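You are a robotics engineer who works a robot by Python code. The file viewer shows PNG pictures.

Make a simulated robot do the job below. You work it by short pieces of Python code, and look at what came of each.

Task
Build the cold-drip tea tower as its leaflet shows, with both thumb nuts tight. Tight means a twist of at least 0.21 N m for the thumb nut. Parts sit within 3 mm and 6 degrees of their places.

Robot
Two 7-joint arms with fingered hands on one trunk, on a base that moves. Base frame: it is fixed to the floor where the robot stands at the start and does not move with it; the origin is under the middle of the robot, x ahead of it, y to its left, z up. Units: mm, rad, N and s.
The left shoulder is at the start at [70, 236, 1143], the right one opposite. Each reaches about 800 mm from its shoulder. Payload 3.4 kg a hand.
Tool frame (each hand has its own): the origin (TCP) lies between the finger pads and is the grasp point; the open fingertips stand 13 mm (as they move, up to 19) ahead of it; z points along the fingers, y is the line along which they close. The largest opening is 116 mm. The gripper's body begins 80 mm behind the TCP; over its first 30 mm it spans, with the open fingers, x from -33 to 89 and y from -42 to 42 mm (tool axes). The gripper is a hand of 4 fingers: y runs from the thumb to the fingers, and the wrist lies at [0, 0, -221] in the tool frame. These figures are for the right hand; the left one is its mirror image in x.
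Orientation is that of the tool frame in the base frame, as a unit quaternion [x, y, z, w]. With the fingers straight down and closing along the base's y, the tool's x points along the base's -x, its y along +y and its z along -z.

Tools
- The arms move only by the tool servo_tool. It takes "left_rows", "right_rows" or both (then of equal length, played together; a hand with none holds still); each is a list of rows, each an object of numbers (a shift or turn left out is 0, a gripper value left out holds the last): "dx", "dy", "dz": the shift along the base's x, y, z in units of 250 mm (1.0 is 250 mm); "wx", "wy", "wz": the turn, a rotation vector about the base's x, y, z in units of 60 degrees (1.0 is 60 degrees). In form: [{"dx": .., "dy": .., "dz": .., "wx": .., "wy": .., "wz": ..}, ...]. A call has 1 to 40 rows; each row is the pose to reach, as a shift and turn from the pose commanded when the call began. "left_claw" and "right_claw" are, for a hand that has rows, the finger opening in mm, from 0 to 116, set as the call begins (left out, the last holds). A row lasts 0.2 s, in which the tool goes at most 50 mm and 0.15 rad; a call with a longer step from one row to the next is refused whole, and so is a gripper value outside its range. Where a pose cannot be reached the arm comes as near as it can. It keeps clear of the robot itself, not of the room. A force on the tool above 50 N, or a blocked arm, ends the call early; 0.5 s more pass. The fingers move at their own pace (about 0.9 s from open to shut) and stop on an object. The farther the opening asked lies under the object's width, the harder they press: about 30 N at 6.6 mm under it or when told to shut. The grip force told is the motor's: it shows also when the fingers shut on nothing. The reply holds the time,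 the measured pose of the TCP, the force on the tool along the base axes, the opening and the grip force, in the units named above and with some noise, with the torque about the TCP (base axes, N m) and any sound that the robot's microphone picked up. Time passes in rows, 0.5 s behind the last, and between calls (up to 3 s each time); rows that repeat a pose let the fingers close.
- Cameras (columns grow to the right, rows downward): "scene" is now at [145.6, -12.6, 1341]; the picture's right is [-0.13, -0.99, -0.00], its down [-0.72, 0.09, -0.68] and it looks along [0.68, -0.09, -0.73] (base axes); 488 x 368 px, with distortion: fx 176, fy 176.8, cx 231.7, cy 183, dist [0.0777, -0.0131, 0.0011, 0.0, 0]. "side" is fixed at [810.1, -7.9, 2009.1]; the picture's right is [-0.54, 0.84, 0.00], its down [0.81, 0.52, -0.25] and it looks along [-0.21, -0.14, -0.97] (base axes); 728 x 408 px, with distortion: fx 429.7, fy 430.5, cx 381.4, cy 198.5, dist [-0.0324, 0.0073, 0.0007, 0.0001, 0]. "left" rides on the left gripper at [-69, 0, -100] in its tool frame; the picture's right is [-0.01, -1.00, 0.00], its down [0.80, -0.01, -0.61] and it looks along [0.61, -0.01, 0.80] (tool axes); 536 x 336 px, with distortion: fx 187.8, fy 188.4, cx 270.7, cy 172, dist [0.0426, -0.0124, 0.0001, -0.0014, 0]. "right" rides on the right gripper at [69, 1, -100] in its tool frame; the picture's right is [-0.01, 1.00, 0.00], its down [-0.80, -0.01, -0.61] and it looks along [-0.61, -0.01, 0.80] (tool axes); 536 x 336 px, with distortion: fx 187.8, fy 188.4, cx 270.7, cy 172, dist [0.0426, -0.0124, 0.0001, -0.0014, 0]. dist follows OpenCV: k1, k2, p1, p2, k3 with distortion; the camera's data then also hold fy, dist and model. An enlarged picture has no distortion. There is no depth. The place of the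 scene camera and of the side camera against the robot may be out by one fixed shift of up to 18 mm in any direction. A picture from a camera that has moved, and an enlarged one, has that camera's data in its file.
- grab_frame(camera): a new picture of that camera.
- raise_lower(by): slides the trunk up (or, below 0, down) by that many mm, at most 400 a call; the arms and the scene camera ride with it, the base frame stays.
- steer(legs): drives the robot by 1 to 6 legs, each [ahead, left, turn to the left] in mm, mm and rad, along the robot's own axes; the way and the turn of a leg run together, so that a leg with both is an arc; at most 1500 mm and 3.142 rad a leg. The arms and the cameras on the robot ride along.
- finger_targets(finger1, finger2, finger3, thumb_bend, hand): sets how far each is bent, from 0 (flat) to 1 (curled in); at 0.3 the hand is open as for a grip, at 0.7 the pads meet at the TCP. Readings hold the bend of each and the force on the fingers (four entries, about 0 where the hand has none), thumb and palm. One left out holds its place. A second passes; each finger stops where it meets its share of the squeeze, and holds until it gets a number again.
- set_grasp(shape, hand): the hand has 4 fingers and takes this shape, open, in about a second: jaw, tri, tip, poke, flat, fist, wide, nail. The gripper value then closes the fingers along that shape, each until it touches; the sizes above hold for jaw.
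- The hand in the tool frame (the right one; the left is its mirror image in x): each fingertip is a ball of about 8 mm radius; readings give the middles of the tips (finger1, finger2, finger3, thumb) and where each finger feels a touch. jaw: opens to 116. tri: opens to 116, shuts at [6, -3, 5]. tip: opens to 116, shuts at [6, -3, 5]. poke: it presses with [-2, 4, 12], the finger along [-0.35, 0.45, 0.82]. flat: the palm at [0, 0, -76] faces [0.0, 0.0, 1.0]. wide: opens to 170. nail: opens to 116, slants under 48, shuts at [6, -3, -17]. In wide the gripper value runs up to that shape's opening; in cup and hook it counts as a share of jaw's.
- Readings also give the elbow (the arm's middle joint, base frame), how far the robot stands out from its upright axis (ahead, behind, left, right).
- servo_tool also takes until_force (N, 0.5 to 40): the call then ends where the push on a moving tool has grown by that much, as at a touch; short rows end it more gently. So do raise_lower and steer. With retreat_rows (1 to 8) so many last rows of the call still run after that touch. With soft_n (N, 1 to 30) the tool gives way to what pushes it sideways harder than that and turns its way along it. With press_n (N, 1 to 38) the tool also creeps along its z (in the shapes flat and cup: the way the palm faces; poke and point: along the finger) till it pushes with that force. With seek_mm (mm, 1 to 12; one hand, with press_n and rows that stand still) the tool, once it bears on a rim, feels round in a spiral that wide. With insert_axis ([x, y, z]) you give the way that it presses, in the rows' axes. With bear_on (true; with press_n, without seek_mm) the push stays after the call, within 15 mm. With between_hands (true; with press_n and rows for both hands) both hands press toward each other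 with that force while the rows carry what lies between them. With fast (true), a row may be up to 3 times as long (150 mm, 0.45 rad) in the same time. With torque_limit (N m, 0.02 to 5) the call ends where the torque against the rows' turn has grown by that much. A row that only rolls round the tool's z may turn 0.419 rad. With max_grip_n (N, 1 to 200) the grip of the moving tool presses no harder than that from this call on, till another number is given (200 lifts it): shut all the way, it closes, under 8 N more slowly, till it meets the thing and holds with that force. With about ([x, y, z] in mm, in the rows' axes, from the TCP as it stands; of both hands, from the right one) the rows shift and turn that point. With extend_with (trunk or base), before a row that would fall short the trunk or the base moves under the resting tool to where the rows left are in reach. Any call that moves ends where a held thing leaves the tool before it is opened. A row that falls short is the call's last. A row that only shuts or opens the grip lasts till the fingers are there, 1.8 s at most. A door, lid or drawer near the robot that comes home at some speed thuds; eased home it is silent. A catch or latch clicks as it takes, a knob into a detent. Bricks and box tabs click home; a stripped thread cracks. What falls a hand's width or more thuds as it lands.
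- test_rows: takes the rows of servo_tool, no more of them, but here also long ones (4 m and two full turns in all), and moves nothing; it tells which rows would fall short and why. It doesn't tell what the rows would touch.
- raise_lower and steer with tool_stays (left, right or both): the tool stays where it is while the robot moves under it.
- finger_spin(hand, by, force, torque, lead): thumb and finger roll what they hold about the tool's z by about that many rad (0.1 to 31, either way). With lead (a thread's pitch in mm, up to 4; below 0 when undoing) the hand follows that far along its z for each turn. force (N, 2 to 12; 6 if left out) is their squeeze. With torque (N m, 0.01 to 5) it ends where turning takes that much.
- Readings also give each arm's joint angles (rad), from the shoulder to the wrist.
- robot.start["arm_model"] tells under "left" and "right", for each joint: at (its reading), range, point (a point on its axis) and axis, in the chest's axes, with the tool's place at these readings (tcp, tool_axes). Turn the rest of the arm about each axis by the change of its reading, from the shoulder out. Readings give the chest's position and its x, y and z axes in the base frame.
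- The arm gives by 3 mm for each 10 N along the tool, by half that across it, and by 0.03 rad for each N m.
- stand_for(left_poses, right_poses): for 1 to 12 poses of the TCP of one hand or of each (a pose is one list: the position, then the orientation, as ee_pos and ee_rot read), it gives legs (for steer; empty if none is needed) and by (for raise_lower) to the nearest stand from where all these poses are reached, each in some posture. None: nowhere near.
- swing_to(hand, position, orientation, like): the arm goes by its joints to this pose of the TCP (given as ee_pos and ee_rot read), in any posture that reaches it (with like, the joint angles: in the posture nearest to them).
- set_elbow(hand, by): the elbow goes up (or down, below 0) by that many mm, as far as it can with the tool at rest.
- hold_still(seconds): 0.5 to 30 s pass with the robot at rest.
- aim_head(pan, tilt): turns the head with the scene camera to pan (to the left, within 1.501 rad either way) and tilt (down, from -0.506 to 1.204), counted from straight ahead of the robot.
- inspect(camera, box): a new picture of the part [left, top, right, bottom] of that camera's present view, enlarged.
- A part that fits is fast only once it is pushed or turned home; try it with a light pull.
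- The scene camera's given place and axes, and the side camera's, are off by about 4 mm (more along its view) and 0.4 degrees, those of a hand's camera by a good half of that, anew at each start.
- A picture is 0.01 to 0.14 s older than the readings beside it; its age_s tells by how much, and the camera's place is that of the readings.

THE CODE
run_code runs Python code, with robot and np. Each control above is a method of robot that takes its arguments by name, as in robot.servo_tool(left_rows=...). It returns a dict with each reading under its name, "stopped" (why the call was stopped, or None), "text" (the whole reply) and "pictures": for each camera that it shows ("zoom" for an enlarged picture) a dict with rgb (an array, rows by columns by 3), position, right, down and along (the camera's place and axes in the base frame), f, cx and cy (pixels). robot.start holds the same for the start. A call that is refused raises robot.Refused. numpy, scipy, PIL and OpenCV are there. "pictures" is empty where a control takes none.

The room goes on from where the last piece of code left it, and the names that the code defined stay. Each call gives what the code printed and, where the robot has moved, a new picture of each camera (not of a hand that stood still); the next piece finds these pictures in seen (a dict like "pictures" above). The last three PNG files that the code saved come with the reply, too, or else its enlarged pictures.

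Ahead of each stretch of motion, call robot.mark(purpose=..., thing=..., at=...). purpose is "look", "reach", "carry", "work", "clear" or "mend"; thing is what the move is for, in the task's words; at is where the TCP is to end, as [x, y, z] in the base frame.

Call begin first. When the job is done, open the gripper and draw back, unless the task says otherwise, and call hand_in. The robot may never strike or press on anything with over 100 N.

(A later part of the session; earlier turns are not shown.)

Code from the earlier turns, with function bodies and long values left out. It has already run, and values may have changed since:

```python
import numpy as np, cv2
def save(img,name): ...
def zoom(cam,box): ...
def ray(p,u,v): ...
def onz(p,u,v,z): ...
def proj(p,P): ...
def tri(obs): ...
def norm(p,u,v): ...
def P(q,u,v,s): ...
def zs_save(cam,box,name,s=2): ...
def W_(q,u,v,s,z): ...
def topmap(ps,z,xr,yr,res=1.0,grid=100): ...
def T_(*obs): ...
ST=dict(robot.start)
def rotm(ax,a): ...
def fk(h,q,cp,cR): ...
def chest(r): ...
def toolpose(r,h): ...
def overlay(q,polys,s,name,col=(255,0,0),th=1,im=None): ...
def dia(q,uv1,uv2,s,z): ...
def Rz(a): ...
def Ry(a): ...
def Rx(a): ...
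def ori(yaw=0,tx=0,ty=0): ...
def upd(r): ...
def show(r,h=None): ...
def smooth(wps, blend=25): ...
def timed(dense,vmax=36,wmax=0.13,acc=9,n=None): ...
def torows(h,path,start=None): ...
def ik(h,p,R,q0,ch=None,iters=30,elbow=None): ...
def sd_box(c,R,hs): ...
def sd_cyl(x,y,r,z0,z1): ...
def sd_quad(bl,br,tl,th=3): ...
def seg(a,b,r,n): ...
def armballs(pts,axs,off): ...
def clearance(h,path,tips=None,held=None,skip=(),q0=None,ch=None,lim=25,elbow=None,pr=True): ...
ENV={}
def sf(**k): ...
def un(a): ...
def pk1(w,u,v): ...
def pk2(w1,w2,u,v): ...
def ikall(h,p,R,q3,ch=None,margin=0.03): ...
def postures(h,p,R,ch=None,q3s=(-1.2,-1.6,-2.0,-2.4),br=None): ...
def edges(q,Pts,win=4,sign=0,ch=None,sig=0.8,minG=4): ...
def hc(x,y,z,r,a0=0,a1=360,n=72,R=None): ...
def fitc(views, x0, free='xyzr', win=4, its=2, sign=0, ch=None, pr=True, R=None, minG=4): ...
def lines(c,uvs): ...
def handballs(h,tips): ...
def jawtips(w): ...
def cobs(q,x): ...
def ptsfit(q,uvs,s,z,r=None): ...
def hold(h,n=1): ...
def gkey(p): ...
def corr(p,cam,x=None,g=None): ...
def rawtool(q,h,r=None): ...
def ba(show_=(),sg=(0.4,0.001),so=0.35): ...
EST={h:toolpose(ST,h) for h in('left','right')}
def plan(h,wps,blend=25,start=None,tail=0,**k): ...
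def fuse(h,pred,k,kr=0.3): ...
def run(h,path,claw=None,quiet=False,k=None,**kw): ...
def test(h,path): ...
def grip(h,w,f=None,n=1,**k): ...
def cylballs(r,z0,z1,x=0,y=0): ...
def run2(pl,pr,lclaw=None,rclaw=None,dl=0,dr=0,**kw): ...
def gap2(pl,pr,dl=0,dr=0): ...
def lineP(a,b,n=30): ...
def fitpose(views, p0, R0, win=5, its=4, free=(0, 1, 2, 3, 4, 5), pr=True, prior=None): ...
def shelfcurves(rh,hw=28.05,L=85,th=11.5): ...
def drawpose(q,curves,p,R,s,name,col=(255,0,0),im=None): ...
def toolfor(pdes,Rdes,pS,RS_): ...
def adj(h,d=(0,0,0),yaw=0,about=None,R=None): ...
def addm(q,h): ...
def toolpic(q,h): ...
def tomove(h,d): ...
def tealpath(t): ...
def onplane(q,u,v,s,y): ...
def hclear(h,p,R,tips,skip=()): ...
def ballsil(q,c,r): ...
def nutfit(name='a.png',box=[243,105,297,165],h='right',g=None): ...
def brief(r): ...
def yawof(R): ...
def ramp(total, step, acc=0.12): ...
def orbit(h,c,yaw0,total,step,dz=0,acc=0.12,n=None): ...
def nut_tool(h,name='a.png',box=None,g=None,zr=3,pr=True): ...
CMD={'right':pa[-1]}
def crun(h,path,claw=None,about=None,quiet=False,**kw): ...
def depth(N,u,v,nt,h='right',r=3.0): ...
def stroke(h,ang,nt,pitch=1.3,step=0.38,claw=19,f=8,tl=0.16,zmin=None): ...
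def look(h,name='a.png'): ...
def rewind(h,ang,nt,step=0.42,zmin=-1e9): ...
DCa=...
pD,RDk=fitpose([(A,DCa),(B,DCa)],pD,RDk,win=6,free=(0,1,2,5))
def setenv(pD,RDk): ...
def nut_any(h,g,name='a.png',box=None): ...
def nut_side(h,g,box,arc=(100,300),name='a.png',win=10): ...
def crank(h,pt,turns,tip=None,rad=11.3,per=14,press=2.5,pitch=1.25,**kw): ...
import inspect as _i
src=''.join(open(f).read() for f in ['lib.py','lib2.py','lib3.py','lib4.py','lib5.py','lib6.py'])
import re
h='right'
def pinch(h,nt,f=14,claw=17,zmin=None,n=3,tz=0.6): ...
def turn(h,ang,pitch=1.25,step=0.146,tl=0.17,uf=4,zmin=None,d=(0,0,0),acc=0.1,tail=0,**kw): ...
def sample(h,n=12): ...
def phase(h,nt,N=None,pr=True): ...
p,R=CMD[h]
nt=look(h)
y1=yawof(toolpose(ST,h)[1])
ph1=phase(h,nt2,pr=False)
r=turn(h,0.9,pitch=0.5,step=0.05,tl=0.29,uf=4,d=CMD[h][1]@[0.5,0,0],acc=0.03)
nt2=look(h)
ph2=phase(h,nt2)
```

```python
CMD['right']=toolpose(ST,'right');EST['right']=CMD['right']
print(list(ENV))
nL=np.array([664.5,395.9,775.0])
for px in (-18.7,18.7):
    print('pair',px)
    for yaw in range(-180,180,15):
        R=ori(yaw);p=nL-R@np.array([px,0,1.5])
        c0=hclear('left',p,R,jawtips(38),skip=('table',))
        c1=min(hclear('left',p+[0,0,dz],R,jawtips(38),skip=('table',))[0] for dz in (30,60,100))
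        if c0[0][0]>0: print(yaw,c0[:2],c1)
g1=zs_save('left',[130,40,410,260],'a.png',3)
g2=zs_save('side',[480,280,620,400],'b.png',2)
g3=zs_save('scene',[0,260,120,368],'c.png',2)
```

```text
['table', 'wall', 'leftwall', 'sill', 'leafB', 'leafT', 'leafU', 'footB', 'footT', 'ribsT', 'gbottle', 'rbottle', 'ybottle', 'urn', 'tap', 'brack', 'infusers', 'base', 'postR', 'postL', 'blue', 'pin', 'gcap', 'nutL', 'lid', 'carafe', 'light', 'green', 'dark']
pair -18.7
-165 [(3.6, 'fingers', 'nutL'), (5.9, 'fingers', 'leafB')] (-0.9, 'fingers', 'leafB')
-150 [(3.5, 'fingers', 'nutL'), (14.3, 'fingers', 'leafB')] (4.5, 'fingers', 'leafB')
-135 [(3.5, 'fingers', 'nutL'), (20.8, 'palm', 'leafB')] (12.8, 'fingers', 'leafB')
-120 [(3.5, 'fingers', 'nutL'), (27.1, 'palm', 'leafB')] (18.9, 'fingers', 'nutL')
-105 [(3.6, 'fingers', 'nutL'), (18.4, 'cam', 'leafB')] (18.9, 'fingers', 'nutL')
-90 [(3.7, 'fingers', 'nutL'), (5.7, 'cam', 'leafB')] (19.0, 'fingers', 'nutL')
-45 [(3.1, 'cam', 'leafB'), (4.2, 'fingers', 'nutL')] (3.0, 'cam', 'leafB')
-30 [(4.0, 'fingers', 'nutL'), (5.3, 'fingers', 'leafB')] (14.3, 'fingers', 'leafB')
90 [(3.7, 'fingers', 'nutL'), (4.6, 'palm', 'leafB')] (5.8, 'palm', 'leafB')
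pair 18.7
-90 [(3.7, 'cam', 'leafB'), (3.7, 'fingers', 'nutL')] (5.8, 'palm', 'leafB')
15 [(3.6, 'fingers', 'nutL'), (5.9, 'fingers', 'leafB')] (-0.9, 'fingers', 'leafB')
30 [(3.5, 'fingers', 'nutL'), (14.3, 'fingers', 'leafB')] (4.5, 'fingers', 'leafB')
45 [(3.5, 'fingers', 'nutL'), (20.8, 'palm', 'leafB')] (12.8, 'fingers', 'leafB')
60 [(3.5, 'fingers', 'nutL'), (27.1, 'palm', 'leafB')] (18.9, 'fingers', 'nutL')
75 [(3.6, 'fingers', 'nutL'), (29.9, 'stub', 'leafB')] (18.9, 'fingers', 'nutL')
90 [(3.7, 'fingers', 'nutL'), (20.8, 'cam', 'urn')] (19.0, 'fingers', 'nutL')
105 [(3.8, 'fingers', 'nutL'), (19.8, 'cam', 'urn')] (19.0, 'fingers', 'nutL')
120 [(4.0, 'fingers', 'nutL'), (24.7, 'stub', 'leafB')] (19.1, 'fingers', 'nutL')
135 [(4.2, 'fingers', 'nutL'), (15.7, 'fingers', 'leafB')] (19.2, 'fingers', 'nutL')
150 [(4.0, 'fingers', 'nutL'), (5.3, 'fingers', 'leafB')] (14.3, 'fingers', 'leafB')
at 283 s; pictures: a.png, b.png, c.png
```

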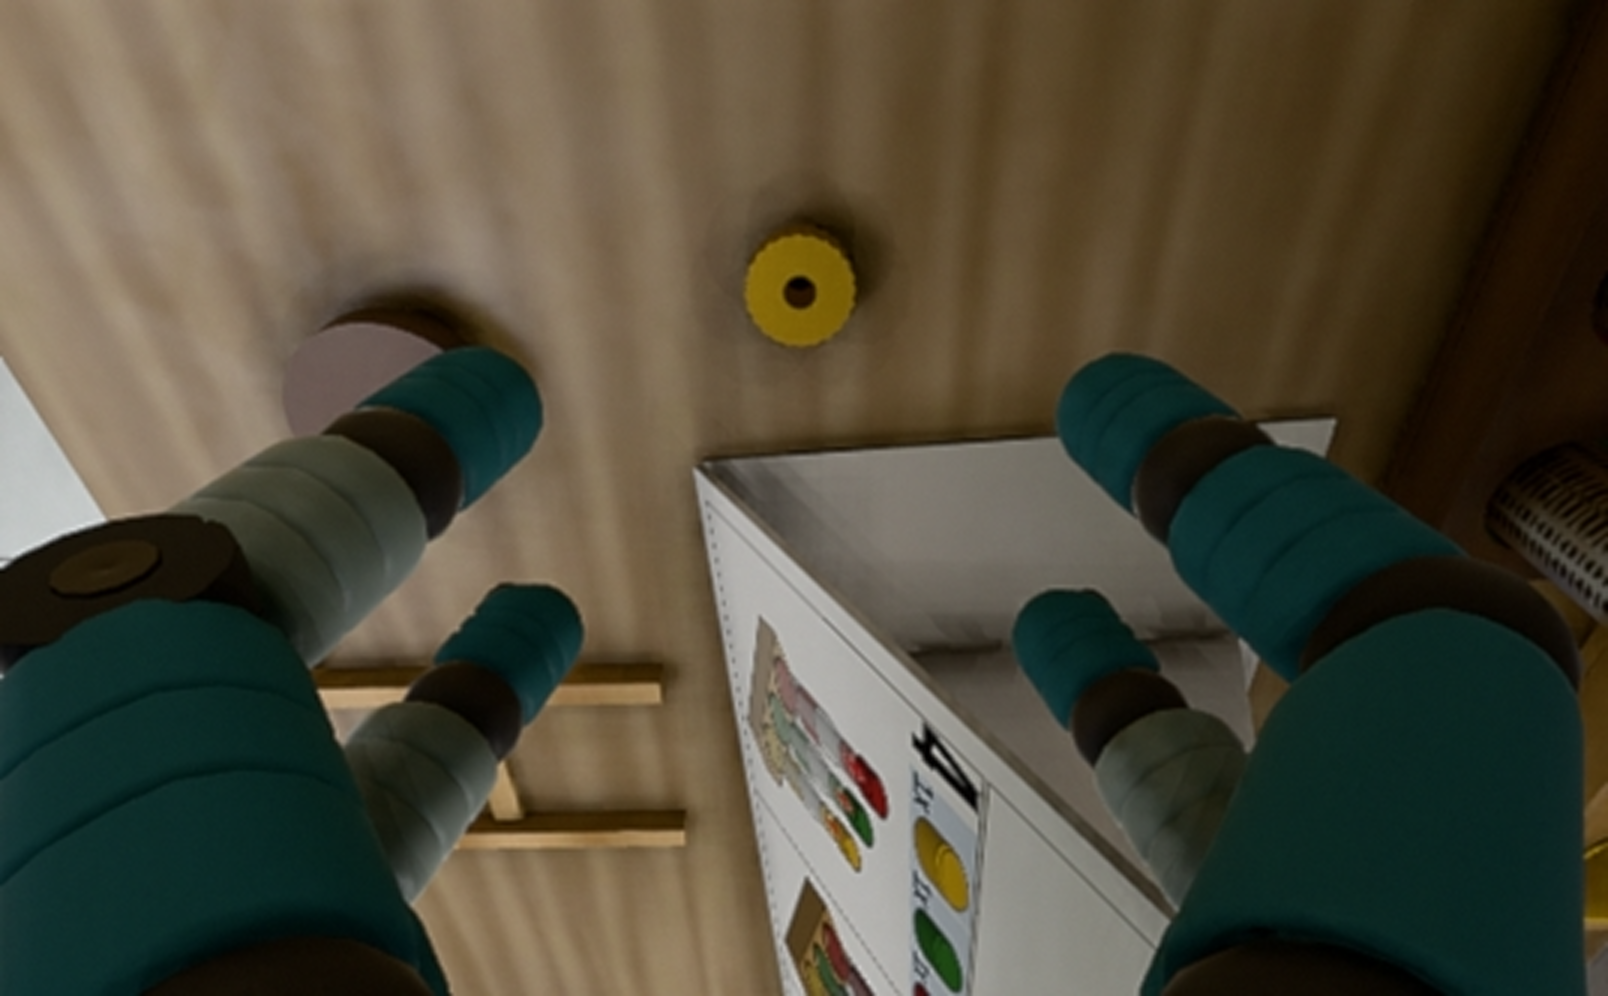

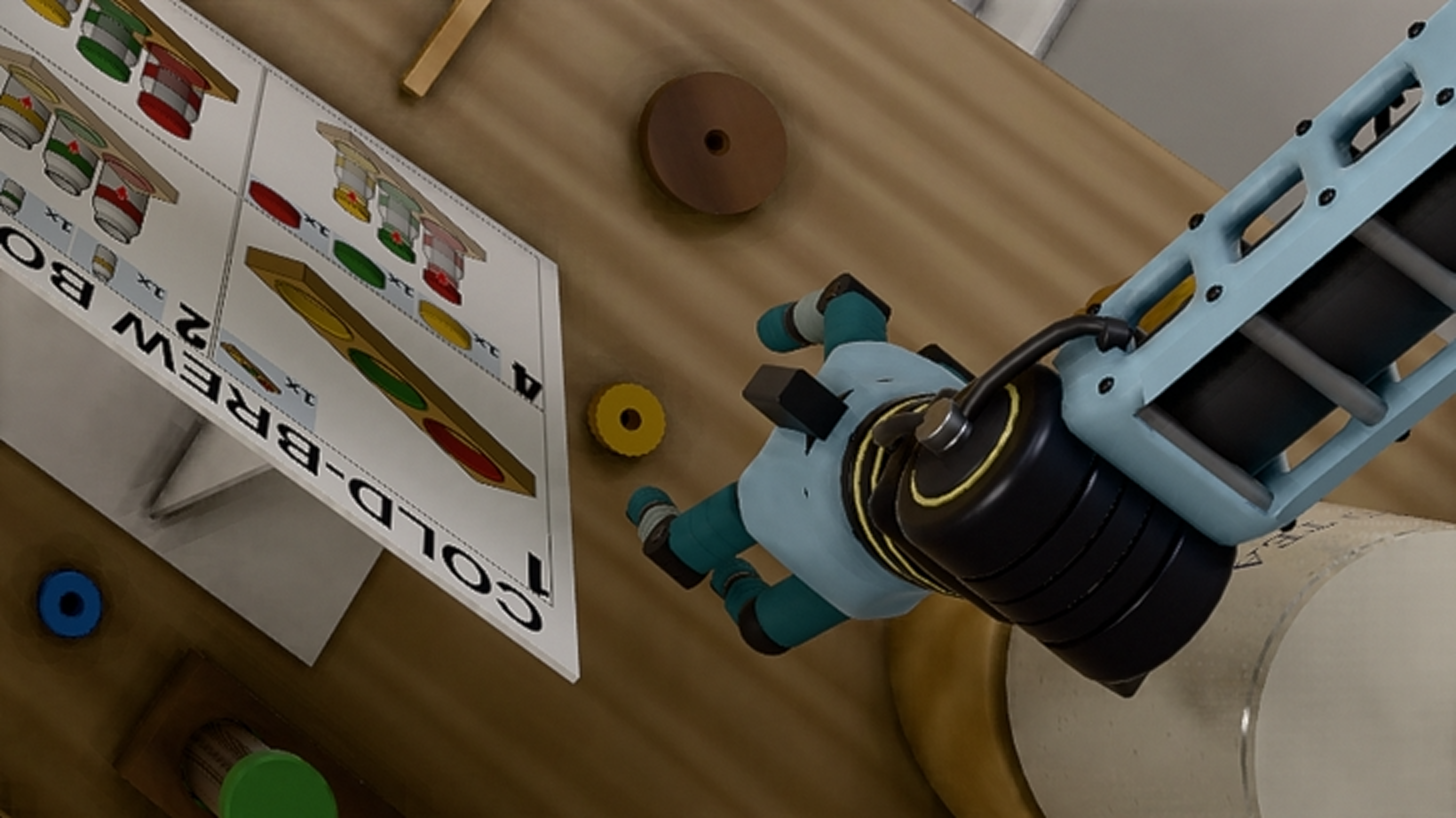

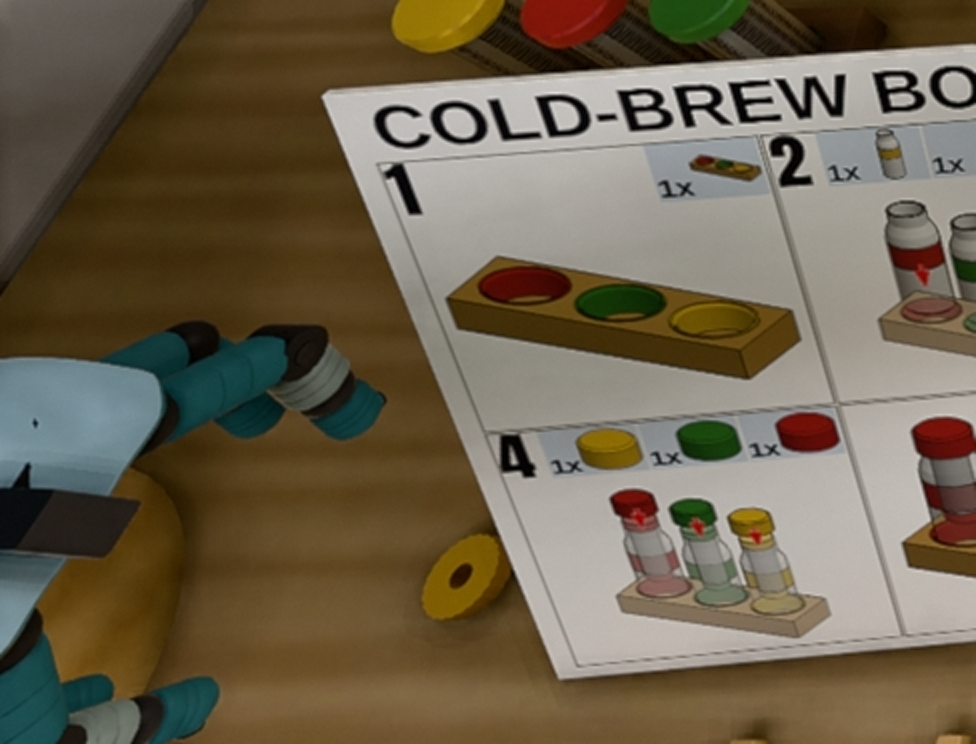

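```python
G=zs_save('side',[275,240,385,370],'a.png',2);S=zs_save('scene',[180,190,260,265],'b.png',2)
Cs=[lineP([-20,28,0],[83,28,0],60),lineP([20,-28,0],[83,-28,0],40),lineP([85,-26,0],[85,26,0],25)]
p1,R1=fitpose([(G,[lineP([40,28,0],[83,28,0],30),Cs[2]]),(S,Cs)],pD,RDk,win=5,free=(0,1,5))
drawpose(G,DCa,p1,R1,2,'a.png');drawpose(S,DCa,p1,R1,2,'b.png')
print(pD,p1,np.degrees(np.arctan2(R1[1,0],R1[0,0])))
pB=np.array([792,-166.4,856.5])
for yaw in range(-180,180,15):
    R=ori(yaw);res=[hclear('right',pB+[0,0,dz],R,jawtips(68),skip=('table','blue'))[0] for dz in (-18,20,60,100,140,180)]
    print(yaw,min(res))
sL=pD+RDk@[68,0,14]
q=np.array(ST['left_joint angles'])
pa=plan('left',[(np.array([665,400,1100.]),ori(82)),(sL+[0,0,60],ori(82))])
Q,_=clearance('left',pa);print(np.round(Q[-1],2))
```

```text
pose [908.91, -109.38, 1028.49] rot deg [0.0, 0.0, -0.51] med px 0.22 n 171
[ 909.4 -109.7 1028.5] [ 908.9 -109.4 1028.5] 76.46923600800379
-180 (-11.6, 'cam', 'dark')
-165 (-7.8, 'cam', 'dark')
-150 (3.6, 'cam', 'dark')
-135 (9.7, 'fingers', 'light')
-120 (6.2, 'fingers', 'light')
-105 (8.7, 'fingers', 'light')
-90 (6.7, 'fingers', 'light')
-75 (4.3, 'cam', 'leafB')
-60 (0.6, 'cam', 'leafB')
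-45 (10.0, 'fingers', 'leafT')
-30 (6.0, 'fingers', 'leafT')
-15 (7.0, 'fingers', 'leafT')
0 (8.5, 'cam', 'rbottle')
15 (5.7, 'fingers', 'leafT')
30 (7.5, 'fingers', 'leafT')
45 (9.7, 'fingers', 'light')
60 (-0.4, 'cam', 'leafT')
75 (-10.7, 'cam', 'leafT')
90 (-10.5, 'cam', 'leafT')
105 (-9.8, 'cam', 'leafT')
120 (0.0, 'cam', 'leafT')
135 (10.0, 'fingers', 'leafT')
150 (6.0, 'fingers', 'leafT')
165 (-11.6, 'cam', 'dark')
rows 24 ik err 0.0 q end [1.51, 0.36, -1.44, 1.38, -1.65, 1.67, 0.88] elbow [ 742.   198.9 1294.8]
   []
[ 1.5  0.4 -1.4  1.4 -1.6  1.7  0.9]
at 283 s; pictures: a.png, b.png
```

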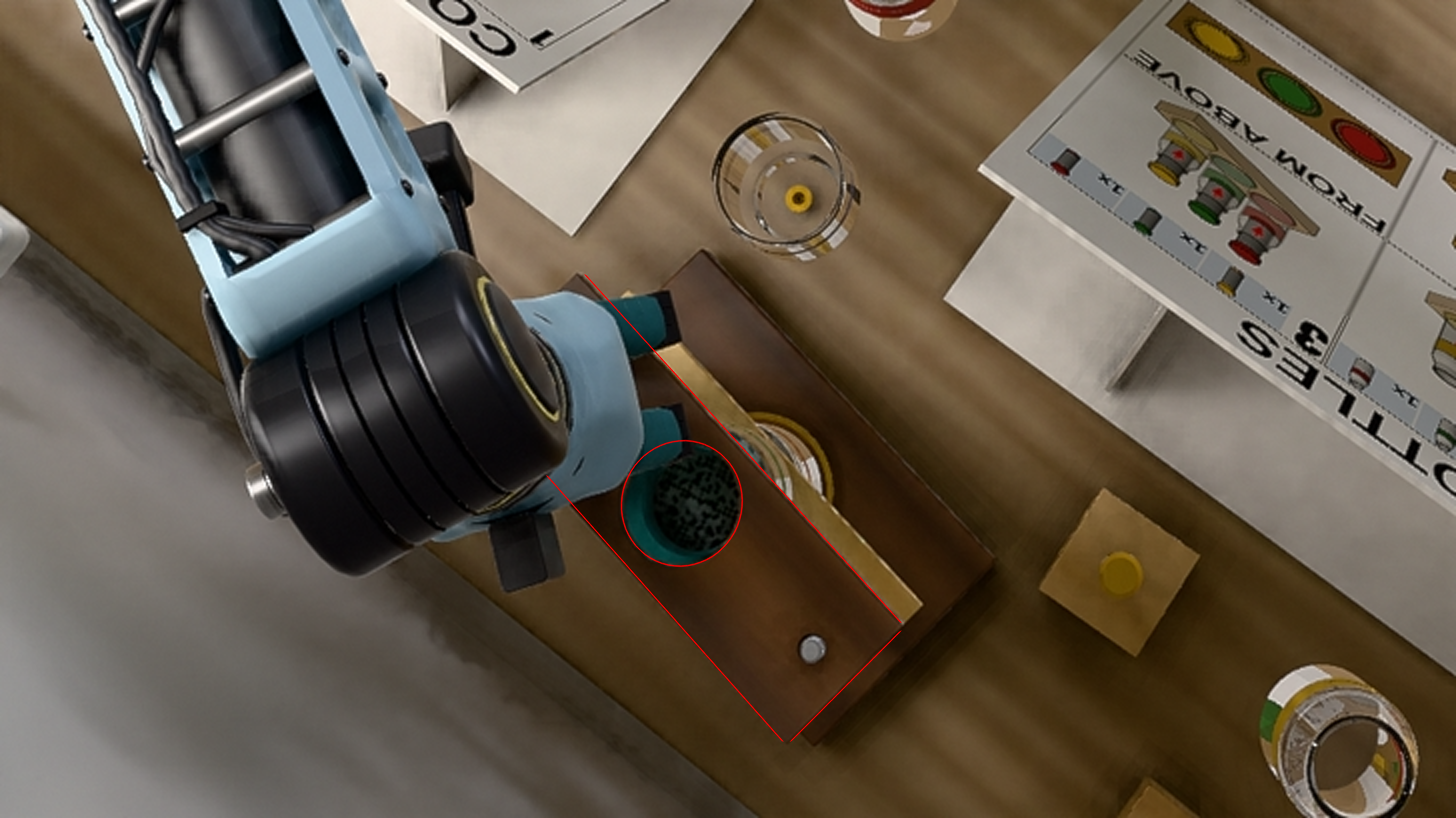

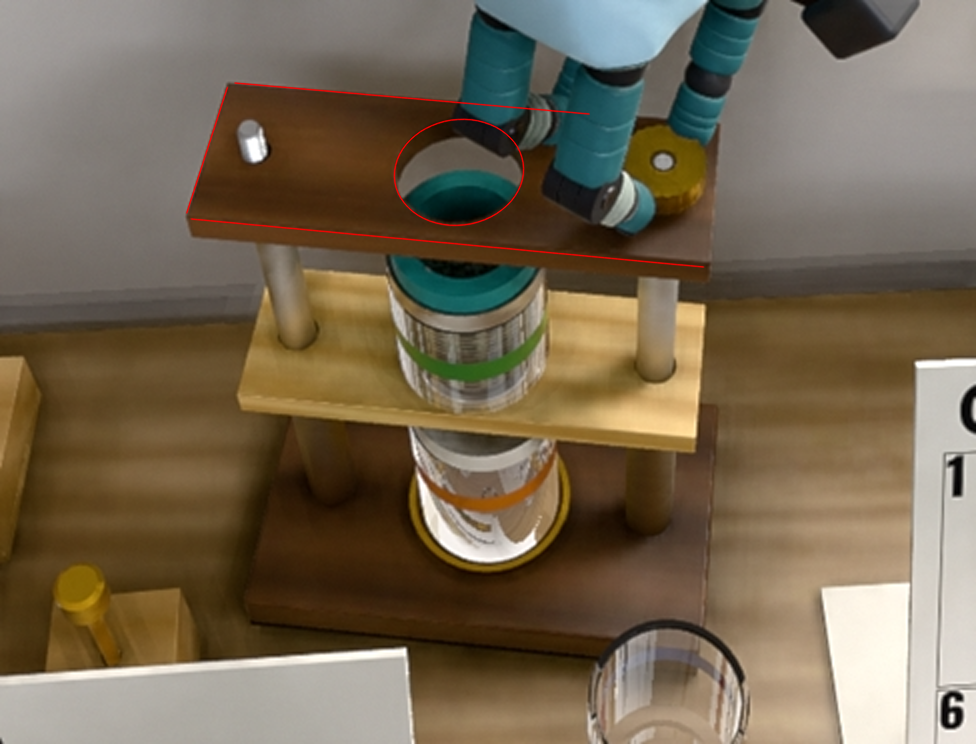

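```python
pD,RDk=p1,R1;setenv(pD,RDk)
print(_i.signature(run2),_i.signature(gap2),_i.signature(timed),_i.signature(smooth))
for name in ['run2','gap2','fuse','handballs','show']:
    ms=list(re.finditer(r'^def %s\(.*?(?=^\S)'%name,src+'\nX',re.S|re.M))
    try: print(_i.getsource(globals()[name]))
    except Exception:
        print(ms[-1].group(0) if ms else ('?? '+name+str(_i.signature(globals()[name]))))
YL=236;RL=ori(YL);pLh=nL-RL@np.array([-18.7,0,0])+[0,0,30]
A=ramp(np.radians(YL-82),0.14,0.07);paL=[]
p0=EST['left'][0]
for a in A:
    t=a/A[-1];s=t*t*(3-2*t);b=np.sin(np.pi*min(1,t**0.8))
    paL.append((p0*(1-s)+pLh*s+np.array([-10,16,0])*b,ori(82+np.degrees(a))))
QL,_=clearance('left',paL,tips=jawtips(40),lim=30)
p,R=CMD['right']
paR=plan('right',[(p+[0,0,45],R),(np.array([800,-185,1085.]),ori(45))],blend=25)
QR,_=clearance('right',paR,tips=jawtips(40),lim=30,skip=('postR',))
```

```text
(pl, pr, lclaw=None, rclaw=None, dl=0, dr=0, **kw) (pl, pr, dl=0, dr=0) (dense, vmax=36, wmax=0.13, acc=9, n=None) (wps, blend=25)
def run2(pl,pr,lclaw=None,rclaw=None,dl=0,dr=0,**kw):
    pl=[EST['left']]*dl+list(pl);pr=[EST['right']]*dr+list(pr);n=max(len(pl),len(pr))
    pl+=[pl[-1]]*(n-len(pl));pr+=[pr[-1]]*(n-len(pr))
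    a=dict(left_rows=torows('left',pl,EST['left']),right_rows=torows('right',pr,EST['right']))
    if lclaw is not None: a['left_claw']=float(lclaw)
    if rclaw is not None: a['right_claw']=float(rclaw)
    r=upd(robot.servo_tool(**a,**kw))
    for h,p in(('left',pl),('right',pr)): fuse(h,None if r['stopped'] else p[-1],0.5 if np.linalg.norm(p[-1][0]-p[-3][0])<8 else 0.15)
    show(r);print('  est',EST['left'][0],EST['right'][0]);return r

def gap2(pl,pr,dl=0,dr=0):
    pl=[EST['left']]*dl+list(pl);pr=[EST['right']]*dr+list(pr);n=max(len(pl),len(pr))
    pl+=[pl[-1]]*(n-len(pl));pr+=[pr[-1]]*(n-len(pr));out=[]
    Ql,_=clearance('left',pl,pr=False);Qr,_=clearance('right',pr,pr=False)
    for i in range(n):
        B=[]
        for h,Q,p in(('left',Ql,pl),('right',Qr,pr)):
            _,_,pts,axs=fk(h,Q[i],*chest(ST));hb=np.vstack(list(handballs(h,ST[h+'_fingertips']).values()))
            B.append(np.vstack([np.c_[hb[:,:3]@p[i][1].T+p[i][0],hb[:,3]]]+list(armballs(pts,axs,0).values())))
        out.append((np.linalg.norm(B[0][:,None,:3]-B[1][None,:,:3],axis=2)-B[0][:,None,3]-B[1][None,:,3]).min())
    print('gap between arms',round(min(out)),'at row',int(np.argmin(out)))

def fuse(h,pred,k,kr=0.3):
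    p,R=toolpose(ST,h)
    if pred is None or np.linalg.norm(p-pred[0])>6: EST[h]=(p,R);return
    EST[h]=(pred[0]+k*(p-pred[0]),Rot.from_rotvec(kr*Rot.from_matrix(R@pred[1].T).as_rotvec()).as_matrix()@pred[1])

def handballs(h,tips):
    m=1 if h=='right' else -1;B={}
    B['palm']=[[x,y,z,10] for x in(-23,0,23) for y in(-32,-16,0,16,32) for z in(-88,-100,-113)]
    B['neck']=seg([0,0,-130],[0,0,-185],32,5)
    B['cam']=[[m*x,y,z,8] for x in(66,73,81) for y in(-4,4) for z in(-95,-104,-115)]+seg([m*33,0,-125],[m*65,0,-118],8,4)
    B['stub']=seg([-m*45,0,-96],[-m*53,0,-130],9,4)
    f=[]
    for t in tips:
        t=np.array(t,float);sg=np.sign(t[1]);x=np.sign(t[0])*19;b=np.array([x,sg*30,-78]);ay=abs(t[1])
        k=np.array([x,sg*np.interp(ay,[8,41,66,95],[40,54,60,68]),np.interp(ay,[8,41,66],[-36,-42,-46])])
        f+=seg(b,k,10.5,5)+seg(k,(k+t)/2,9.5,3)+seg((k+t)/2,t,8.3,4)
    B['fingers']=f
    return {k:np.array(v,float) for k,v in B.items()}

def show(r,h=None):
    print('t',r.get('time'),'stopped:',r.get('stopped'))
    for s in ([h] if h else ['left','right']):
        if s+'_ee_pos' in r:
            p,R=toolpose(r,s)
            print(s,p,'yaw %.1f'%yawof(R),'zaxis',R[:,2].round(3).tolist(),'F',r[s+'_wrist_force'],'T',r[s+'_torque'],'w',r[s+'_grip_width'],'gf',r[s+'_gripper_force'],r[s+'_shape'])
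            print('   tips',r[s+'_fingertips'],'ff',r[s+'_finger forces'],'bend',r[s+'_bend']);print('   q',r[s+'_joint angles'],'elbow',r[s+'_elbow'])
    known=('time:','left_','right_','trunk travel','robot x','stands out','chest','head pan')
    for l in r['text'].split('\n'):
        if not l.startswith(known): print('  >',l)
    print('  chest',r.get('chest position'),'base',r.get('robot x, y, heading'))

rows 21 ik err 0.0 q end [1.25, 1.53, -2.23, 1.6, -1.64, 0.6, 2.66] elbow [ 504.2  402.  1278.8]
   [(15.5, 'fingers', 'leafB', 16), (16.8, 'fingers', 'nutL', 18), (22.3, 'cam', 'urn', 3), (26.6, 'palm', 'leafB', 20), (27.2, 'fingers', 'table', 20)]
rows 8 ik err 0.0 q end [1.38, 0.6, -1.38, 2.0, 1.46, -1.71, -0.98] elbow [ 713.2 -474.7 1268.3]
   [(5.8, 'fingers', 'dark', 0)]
at 283 s; pictures: none, as the robot has not moved
```

```python
robot.mark(purpose='reach',thing='second thumb nut',at=pLh.round(0).tolist())
r=run2(paL,paR,lclaw=42,rclaw=40,dr=3,max_grip_n=14)
CMD['left']=paL[-1];EST['left']=CMD['left'];CMD['right']=paR[-1]
h='left'
nt=nut_tool(h,'a.png',box=[236,85,304,150],g=[-18.7,0,30],zr=3)
print(toolpose(ST,h)[0]+toolpose(ST,h)[1]@nt)
g=zs_save('left',[170,40,370,230],'b.png',3)
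g3=zs_save('scene',[186,190,250,225],'c.png',2)
```

```text
t 287.9 stopped: None
left [676.7 411.5 805.6] yaw -124.1 zaxis [-0.006, -0.001, -1.0] F [-1.0, 1.0, -0.2] T [0.0, 0.02, 0.01] w 42.4 gf 0.1 jaw
   tips [[-19.2, 28.6, 4.9], [18.9, 29.4, 5.1], [19.1, -29.4, 5.0], [-19.2, -29.1, 4.6]] ff [0.1, 0.0, 0.0, 0.0, 0.0, 0.0] bend [0.55, 0.55, 0.55, 0.56]
   q [1.121, 1.55, -2.075, 1.611, -1.642, 0.62, 2.648] elbow [497.9, 399.2, 1277.4]
right [ 799.9 -184.1 1085.3] yaw 44.7 zaxis [-0.004, 0.005, -1.0] F [1.1, -1.1, -0.8] T [0.02, -0.01, 0.03] w 39.7 gf 0.1 tip
   tips [[18.7, 28.7, 4.5], [-18.9, 26.9, 4.8], [-18.1, -26.8, 5.1], [18.8, -28.2, 4.7]] ff [0.0, 0.1, 0.1, 0.1, 0.0, 0.1] bend [0.56, 0.57, 0.57, 0.56]
   q [1.386, 0.604, -1.37, 2.009, 1.473, -1.714, -0.965] elbow [711.8, -480.0, 1265.6]
  > left joints allow a turn about the tool's z of: [5.585, -0.349]
  > right joints allow a turn about the tool's z of: [4.014, -1.92]
  chest [409.3, -106.5, 1303.2] base [405.7, -108.7, 0.001]
  est [675.8 411.5 805.3] [ 800.  -184.6 1085.2]
left nut top in tool [-20.82, 0.27, 29.5]
[665.1 394.1 776.2]
at 288 s; pictures: scene, right, left, side, a.png, b.png, c.png
```

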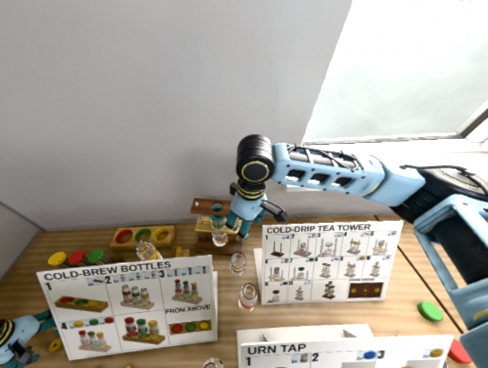

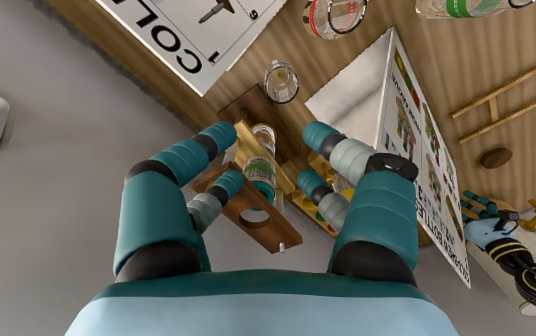

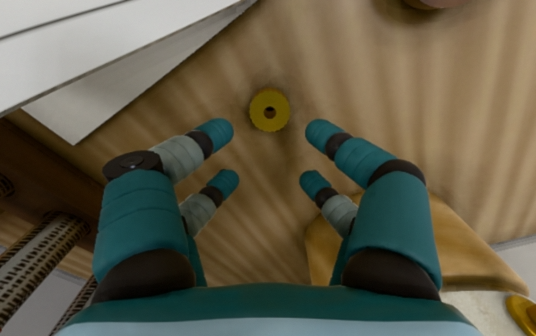

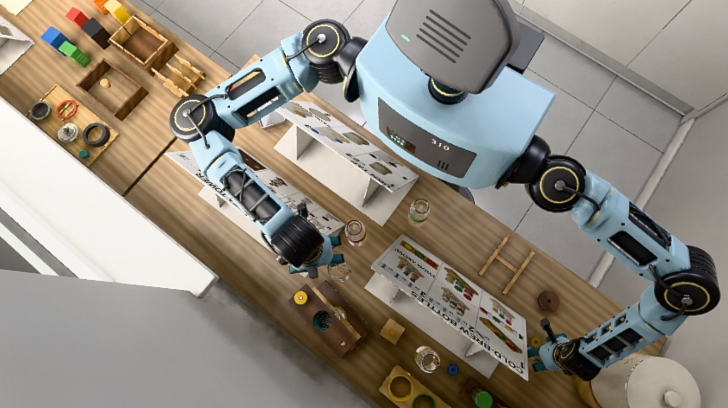

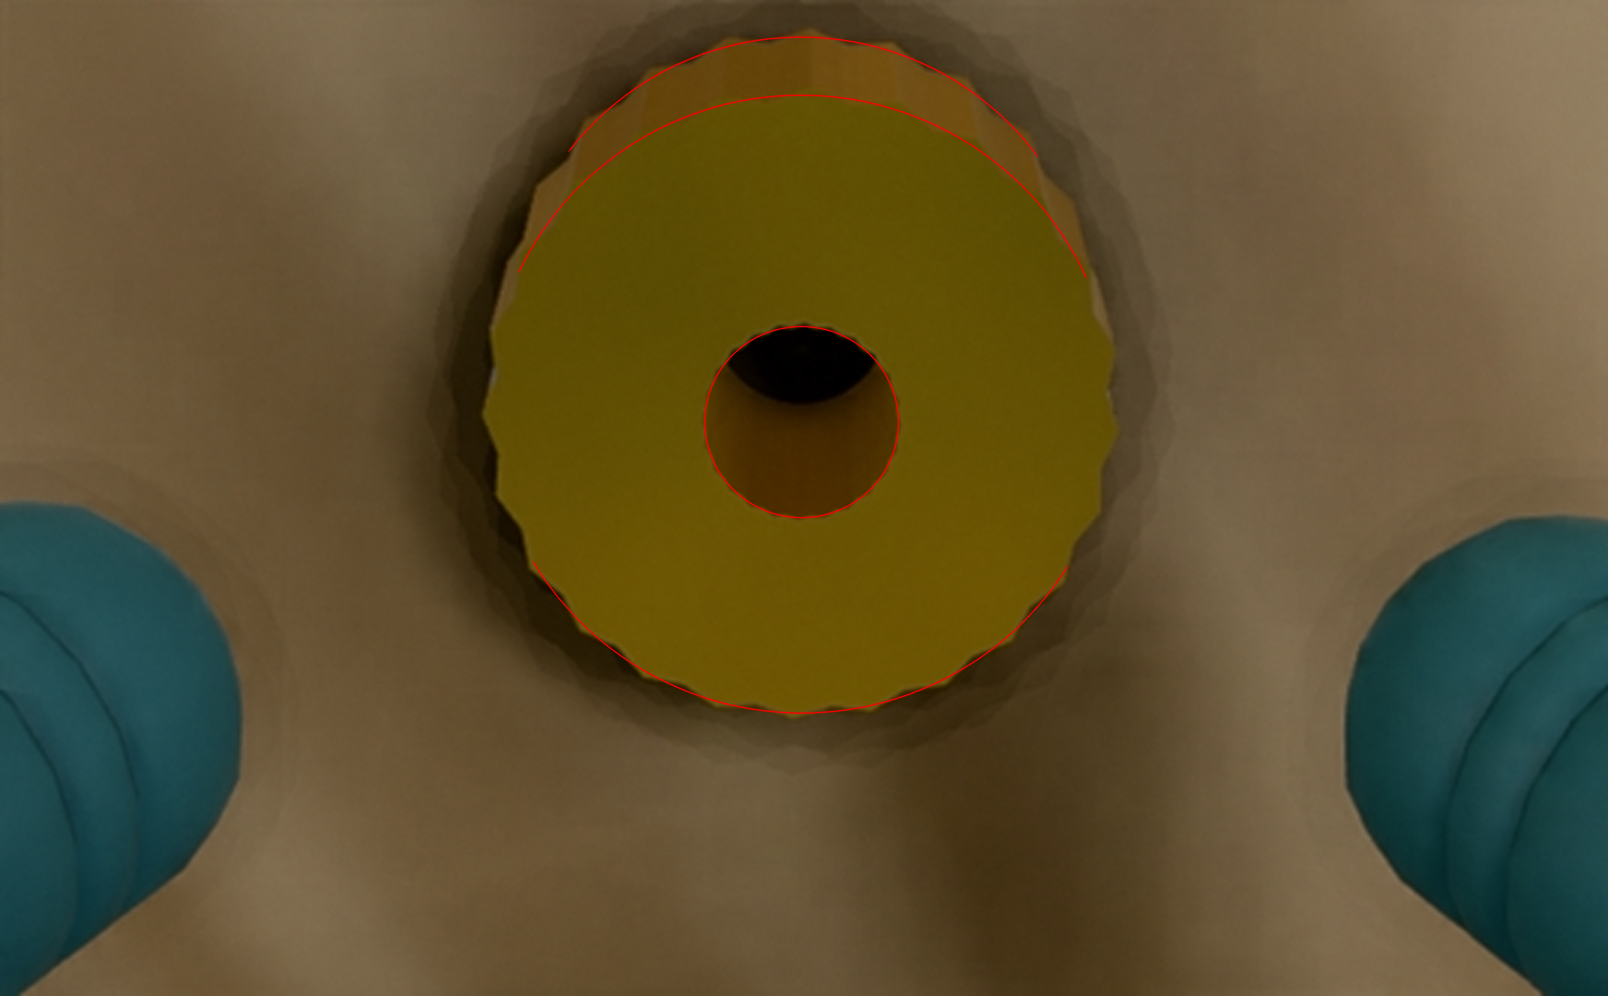

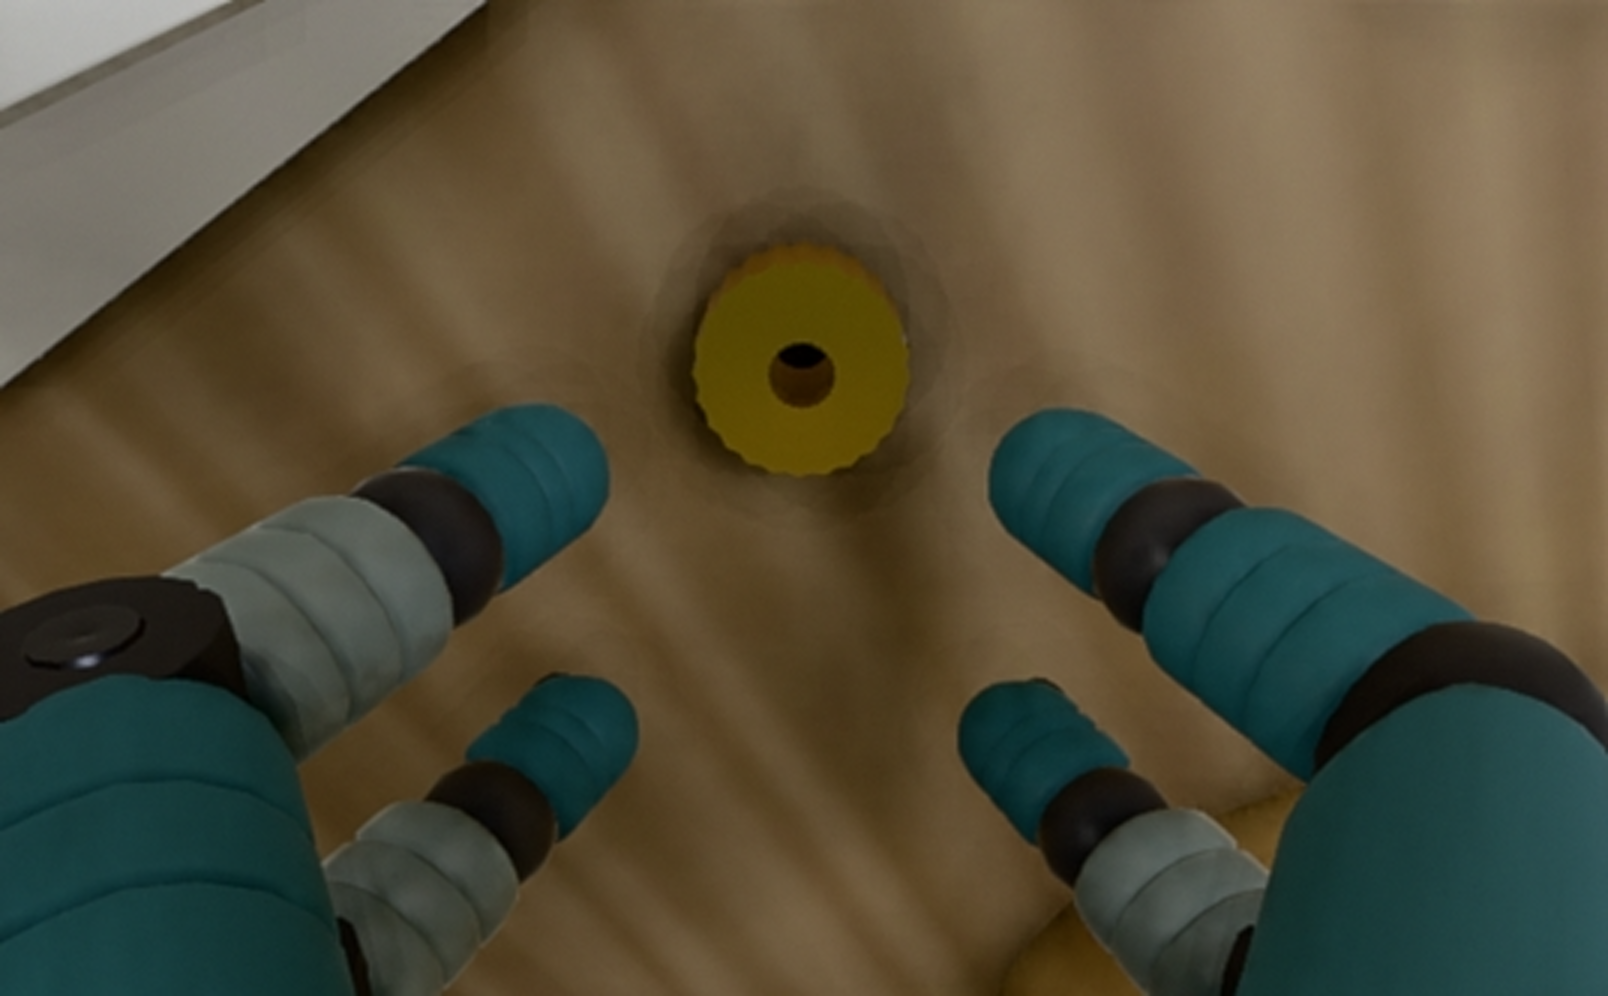

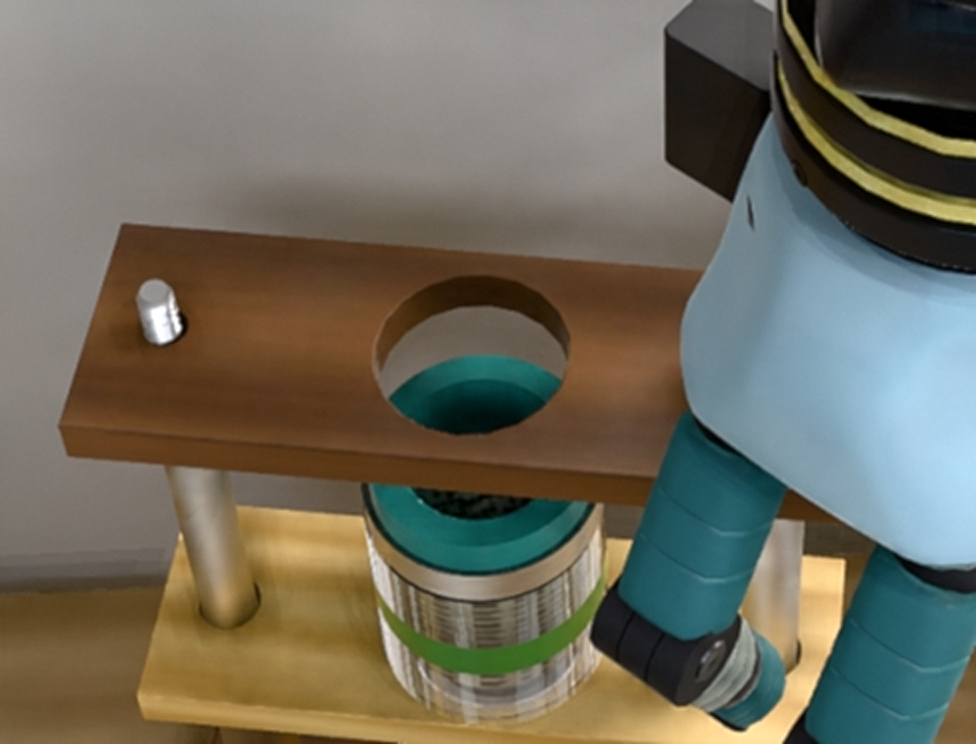

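```python
h='left';p,R=CMD[h]
pg=p+R@(nt-np.array([-18.7,0.3,2.4]))
robot.mark(purpose='reach',thing='second thumb nut',at=pg.round(0).tolist())
d=pg-p
pa=[(p+d*[f,f,g],R) for f,g in((0.5,0.18),(1,0.42),(1,0.66),(1,0.85),(1,0.96),(1,1))]
r=crun(h,pa,claw=38,until_force=4)
nt=look(h);print(r['left_fingertips'])
```

```text
t 289.5 stopped None | yaw -124.3 cmd -124.0 pos-cmd [ 0.3 -0.6  0.6] z 778.5 F [0.  0.2 0. ] Ftool [ 0.2 -0.1 -0. ] Tz 0.010 Tstud 0.012 ff [0.0, 0.1, 0.0, 0.0, 0.0, 0.1] w 36.9 q7 2.64
   nut in tool [-18.2   0.7   2. ] axis(cmd) [663.7 393.6 775.9] top z (read) 776.6
[[-18.5, 26.6, 5.1], [20.1, 25.4, 3.2], [18.9, -27.6, 3.8], [-18.6, -26.3, 4.7]]
at 289 s; pictures: scene, left, side, a.png
```

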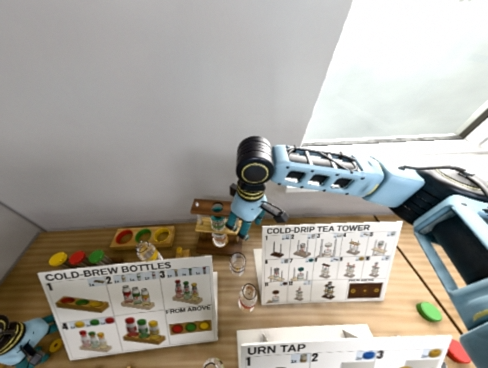

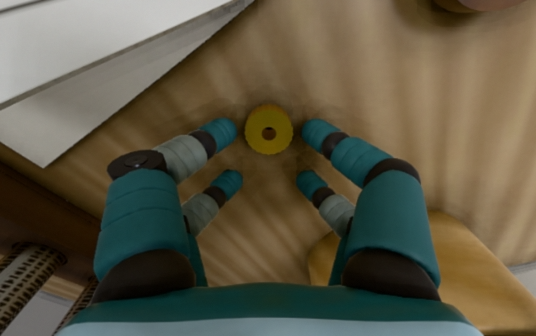

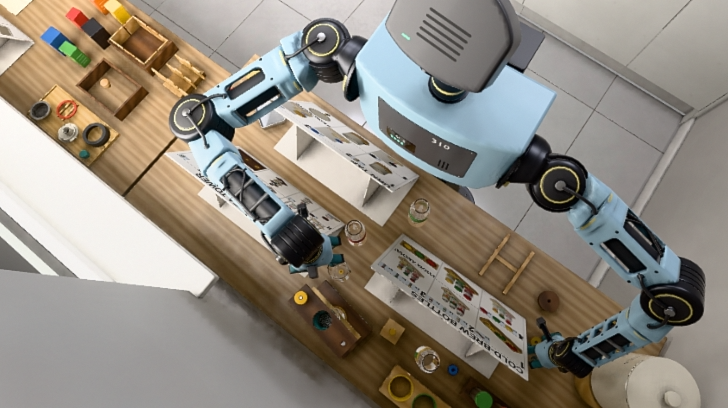

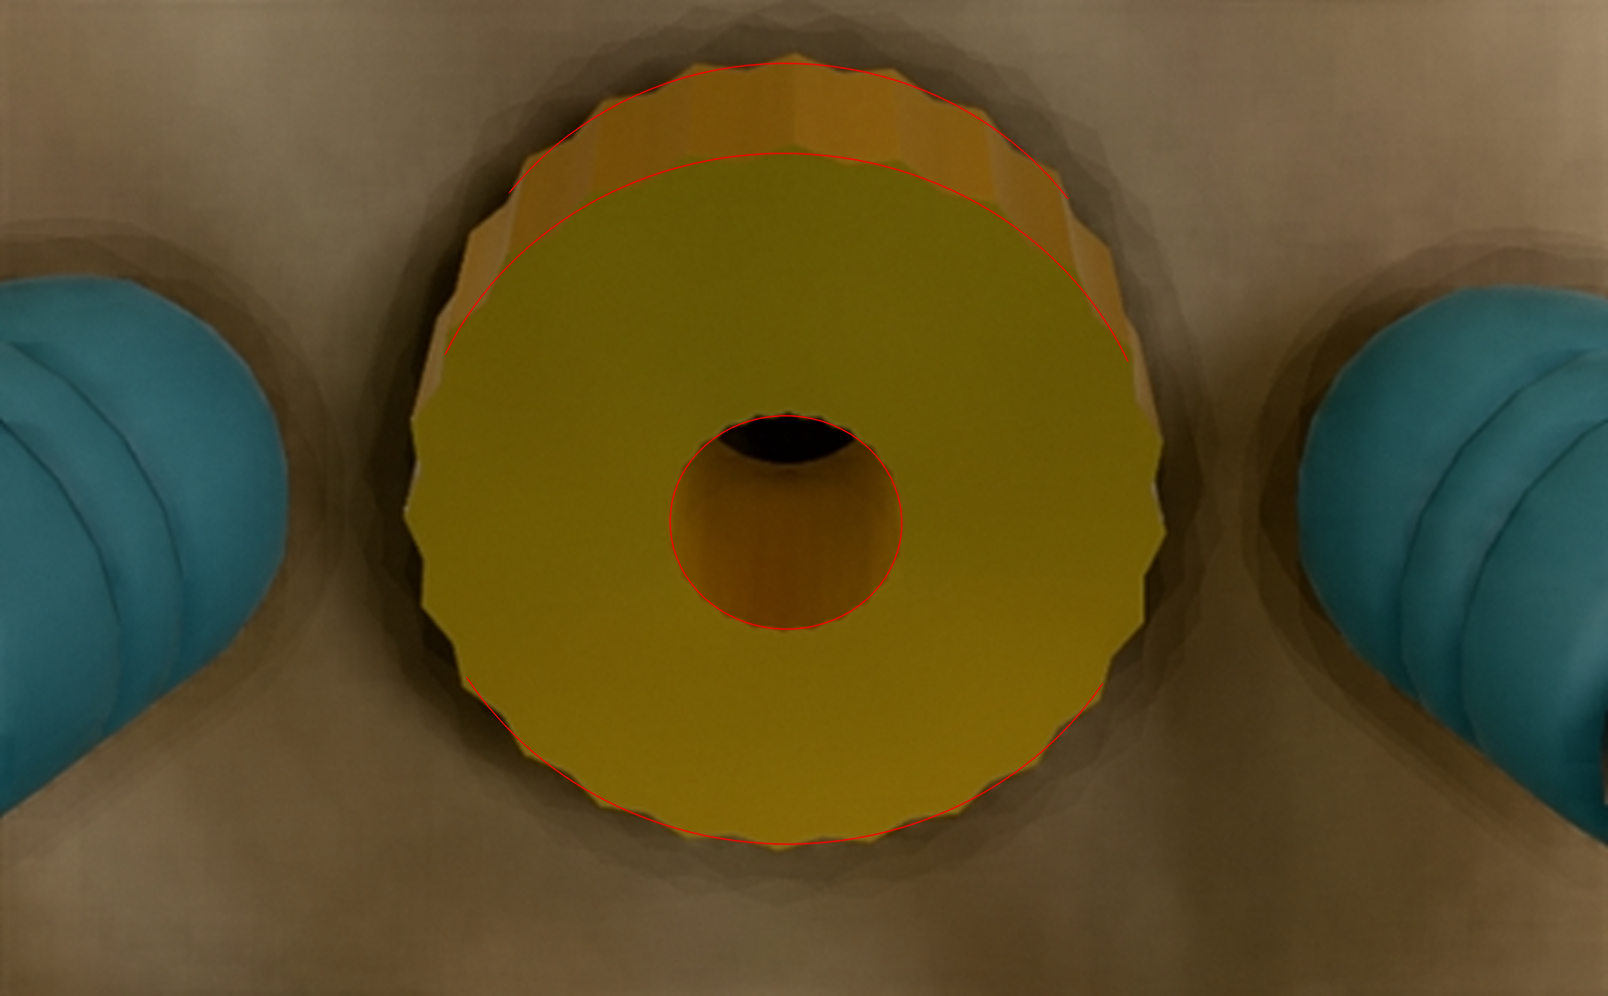

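```python
p,R=CMD[h]
r=crun(h,[(p+R@[0.9,0.3,0.4],R)])
r=crun(h,[CMD[h]]*4,claw=17,max_grip_n=10)
nt=look(h);print(r['left_fingertips'],r.get('left_touch'))
```

```text
t 290.0 stopped None | yaw -124.3 cmd -124.0 pos-cmd [ 0.2 -1.1 -0.3] z 777.2 F [ 0.4  0.2 -0.3] Ftool [0.4 0.2 0.3] Tz -0.010 Tstud -0.014 ff [0.0, 0.0, 0.1, 0.0, 0.0, 0.0] w 36.9 q7 2.64
t 291.5 stopped None | yaw -124.3 cmd -124.0 pos-cmd [ 0.2 -0.9 -0.4] z 777.1 F [ 0.1 -0.2  0.1] Ftool [-0.1  0.2 -0.1] Tz -0.020 Tstud -0.024 ff [9.9, 0.0, 0.1, 0.0, 9.9, 0.0] w 20.1 q7 2.64
   nut in tool [-18.7   0.5  -0.2] axis(cmd) [664.1 393.9 777.7] top z (read) 777.3
[[-19.4, 18.8, 3.8], [19.0, 7.0, 1.3], [18.6, -5.7, 0.5], [-18.6, -19.5, 4.1]] [[-19.1, 13.5, 2.9], None, None, [-18.8, -12.7, 4.2]]
at 292 s; pictures: scene, left, side, a.png
```

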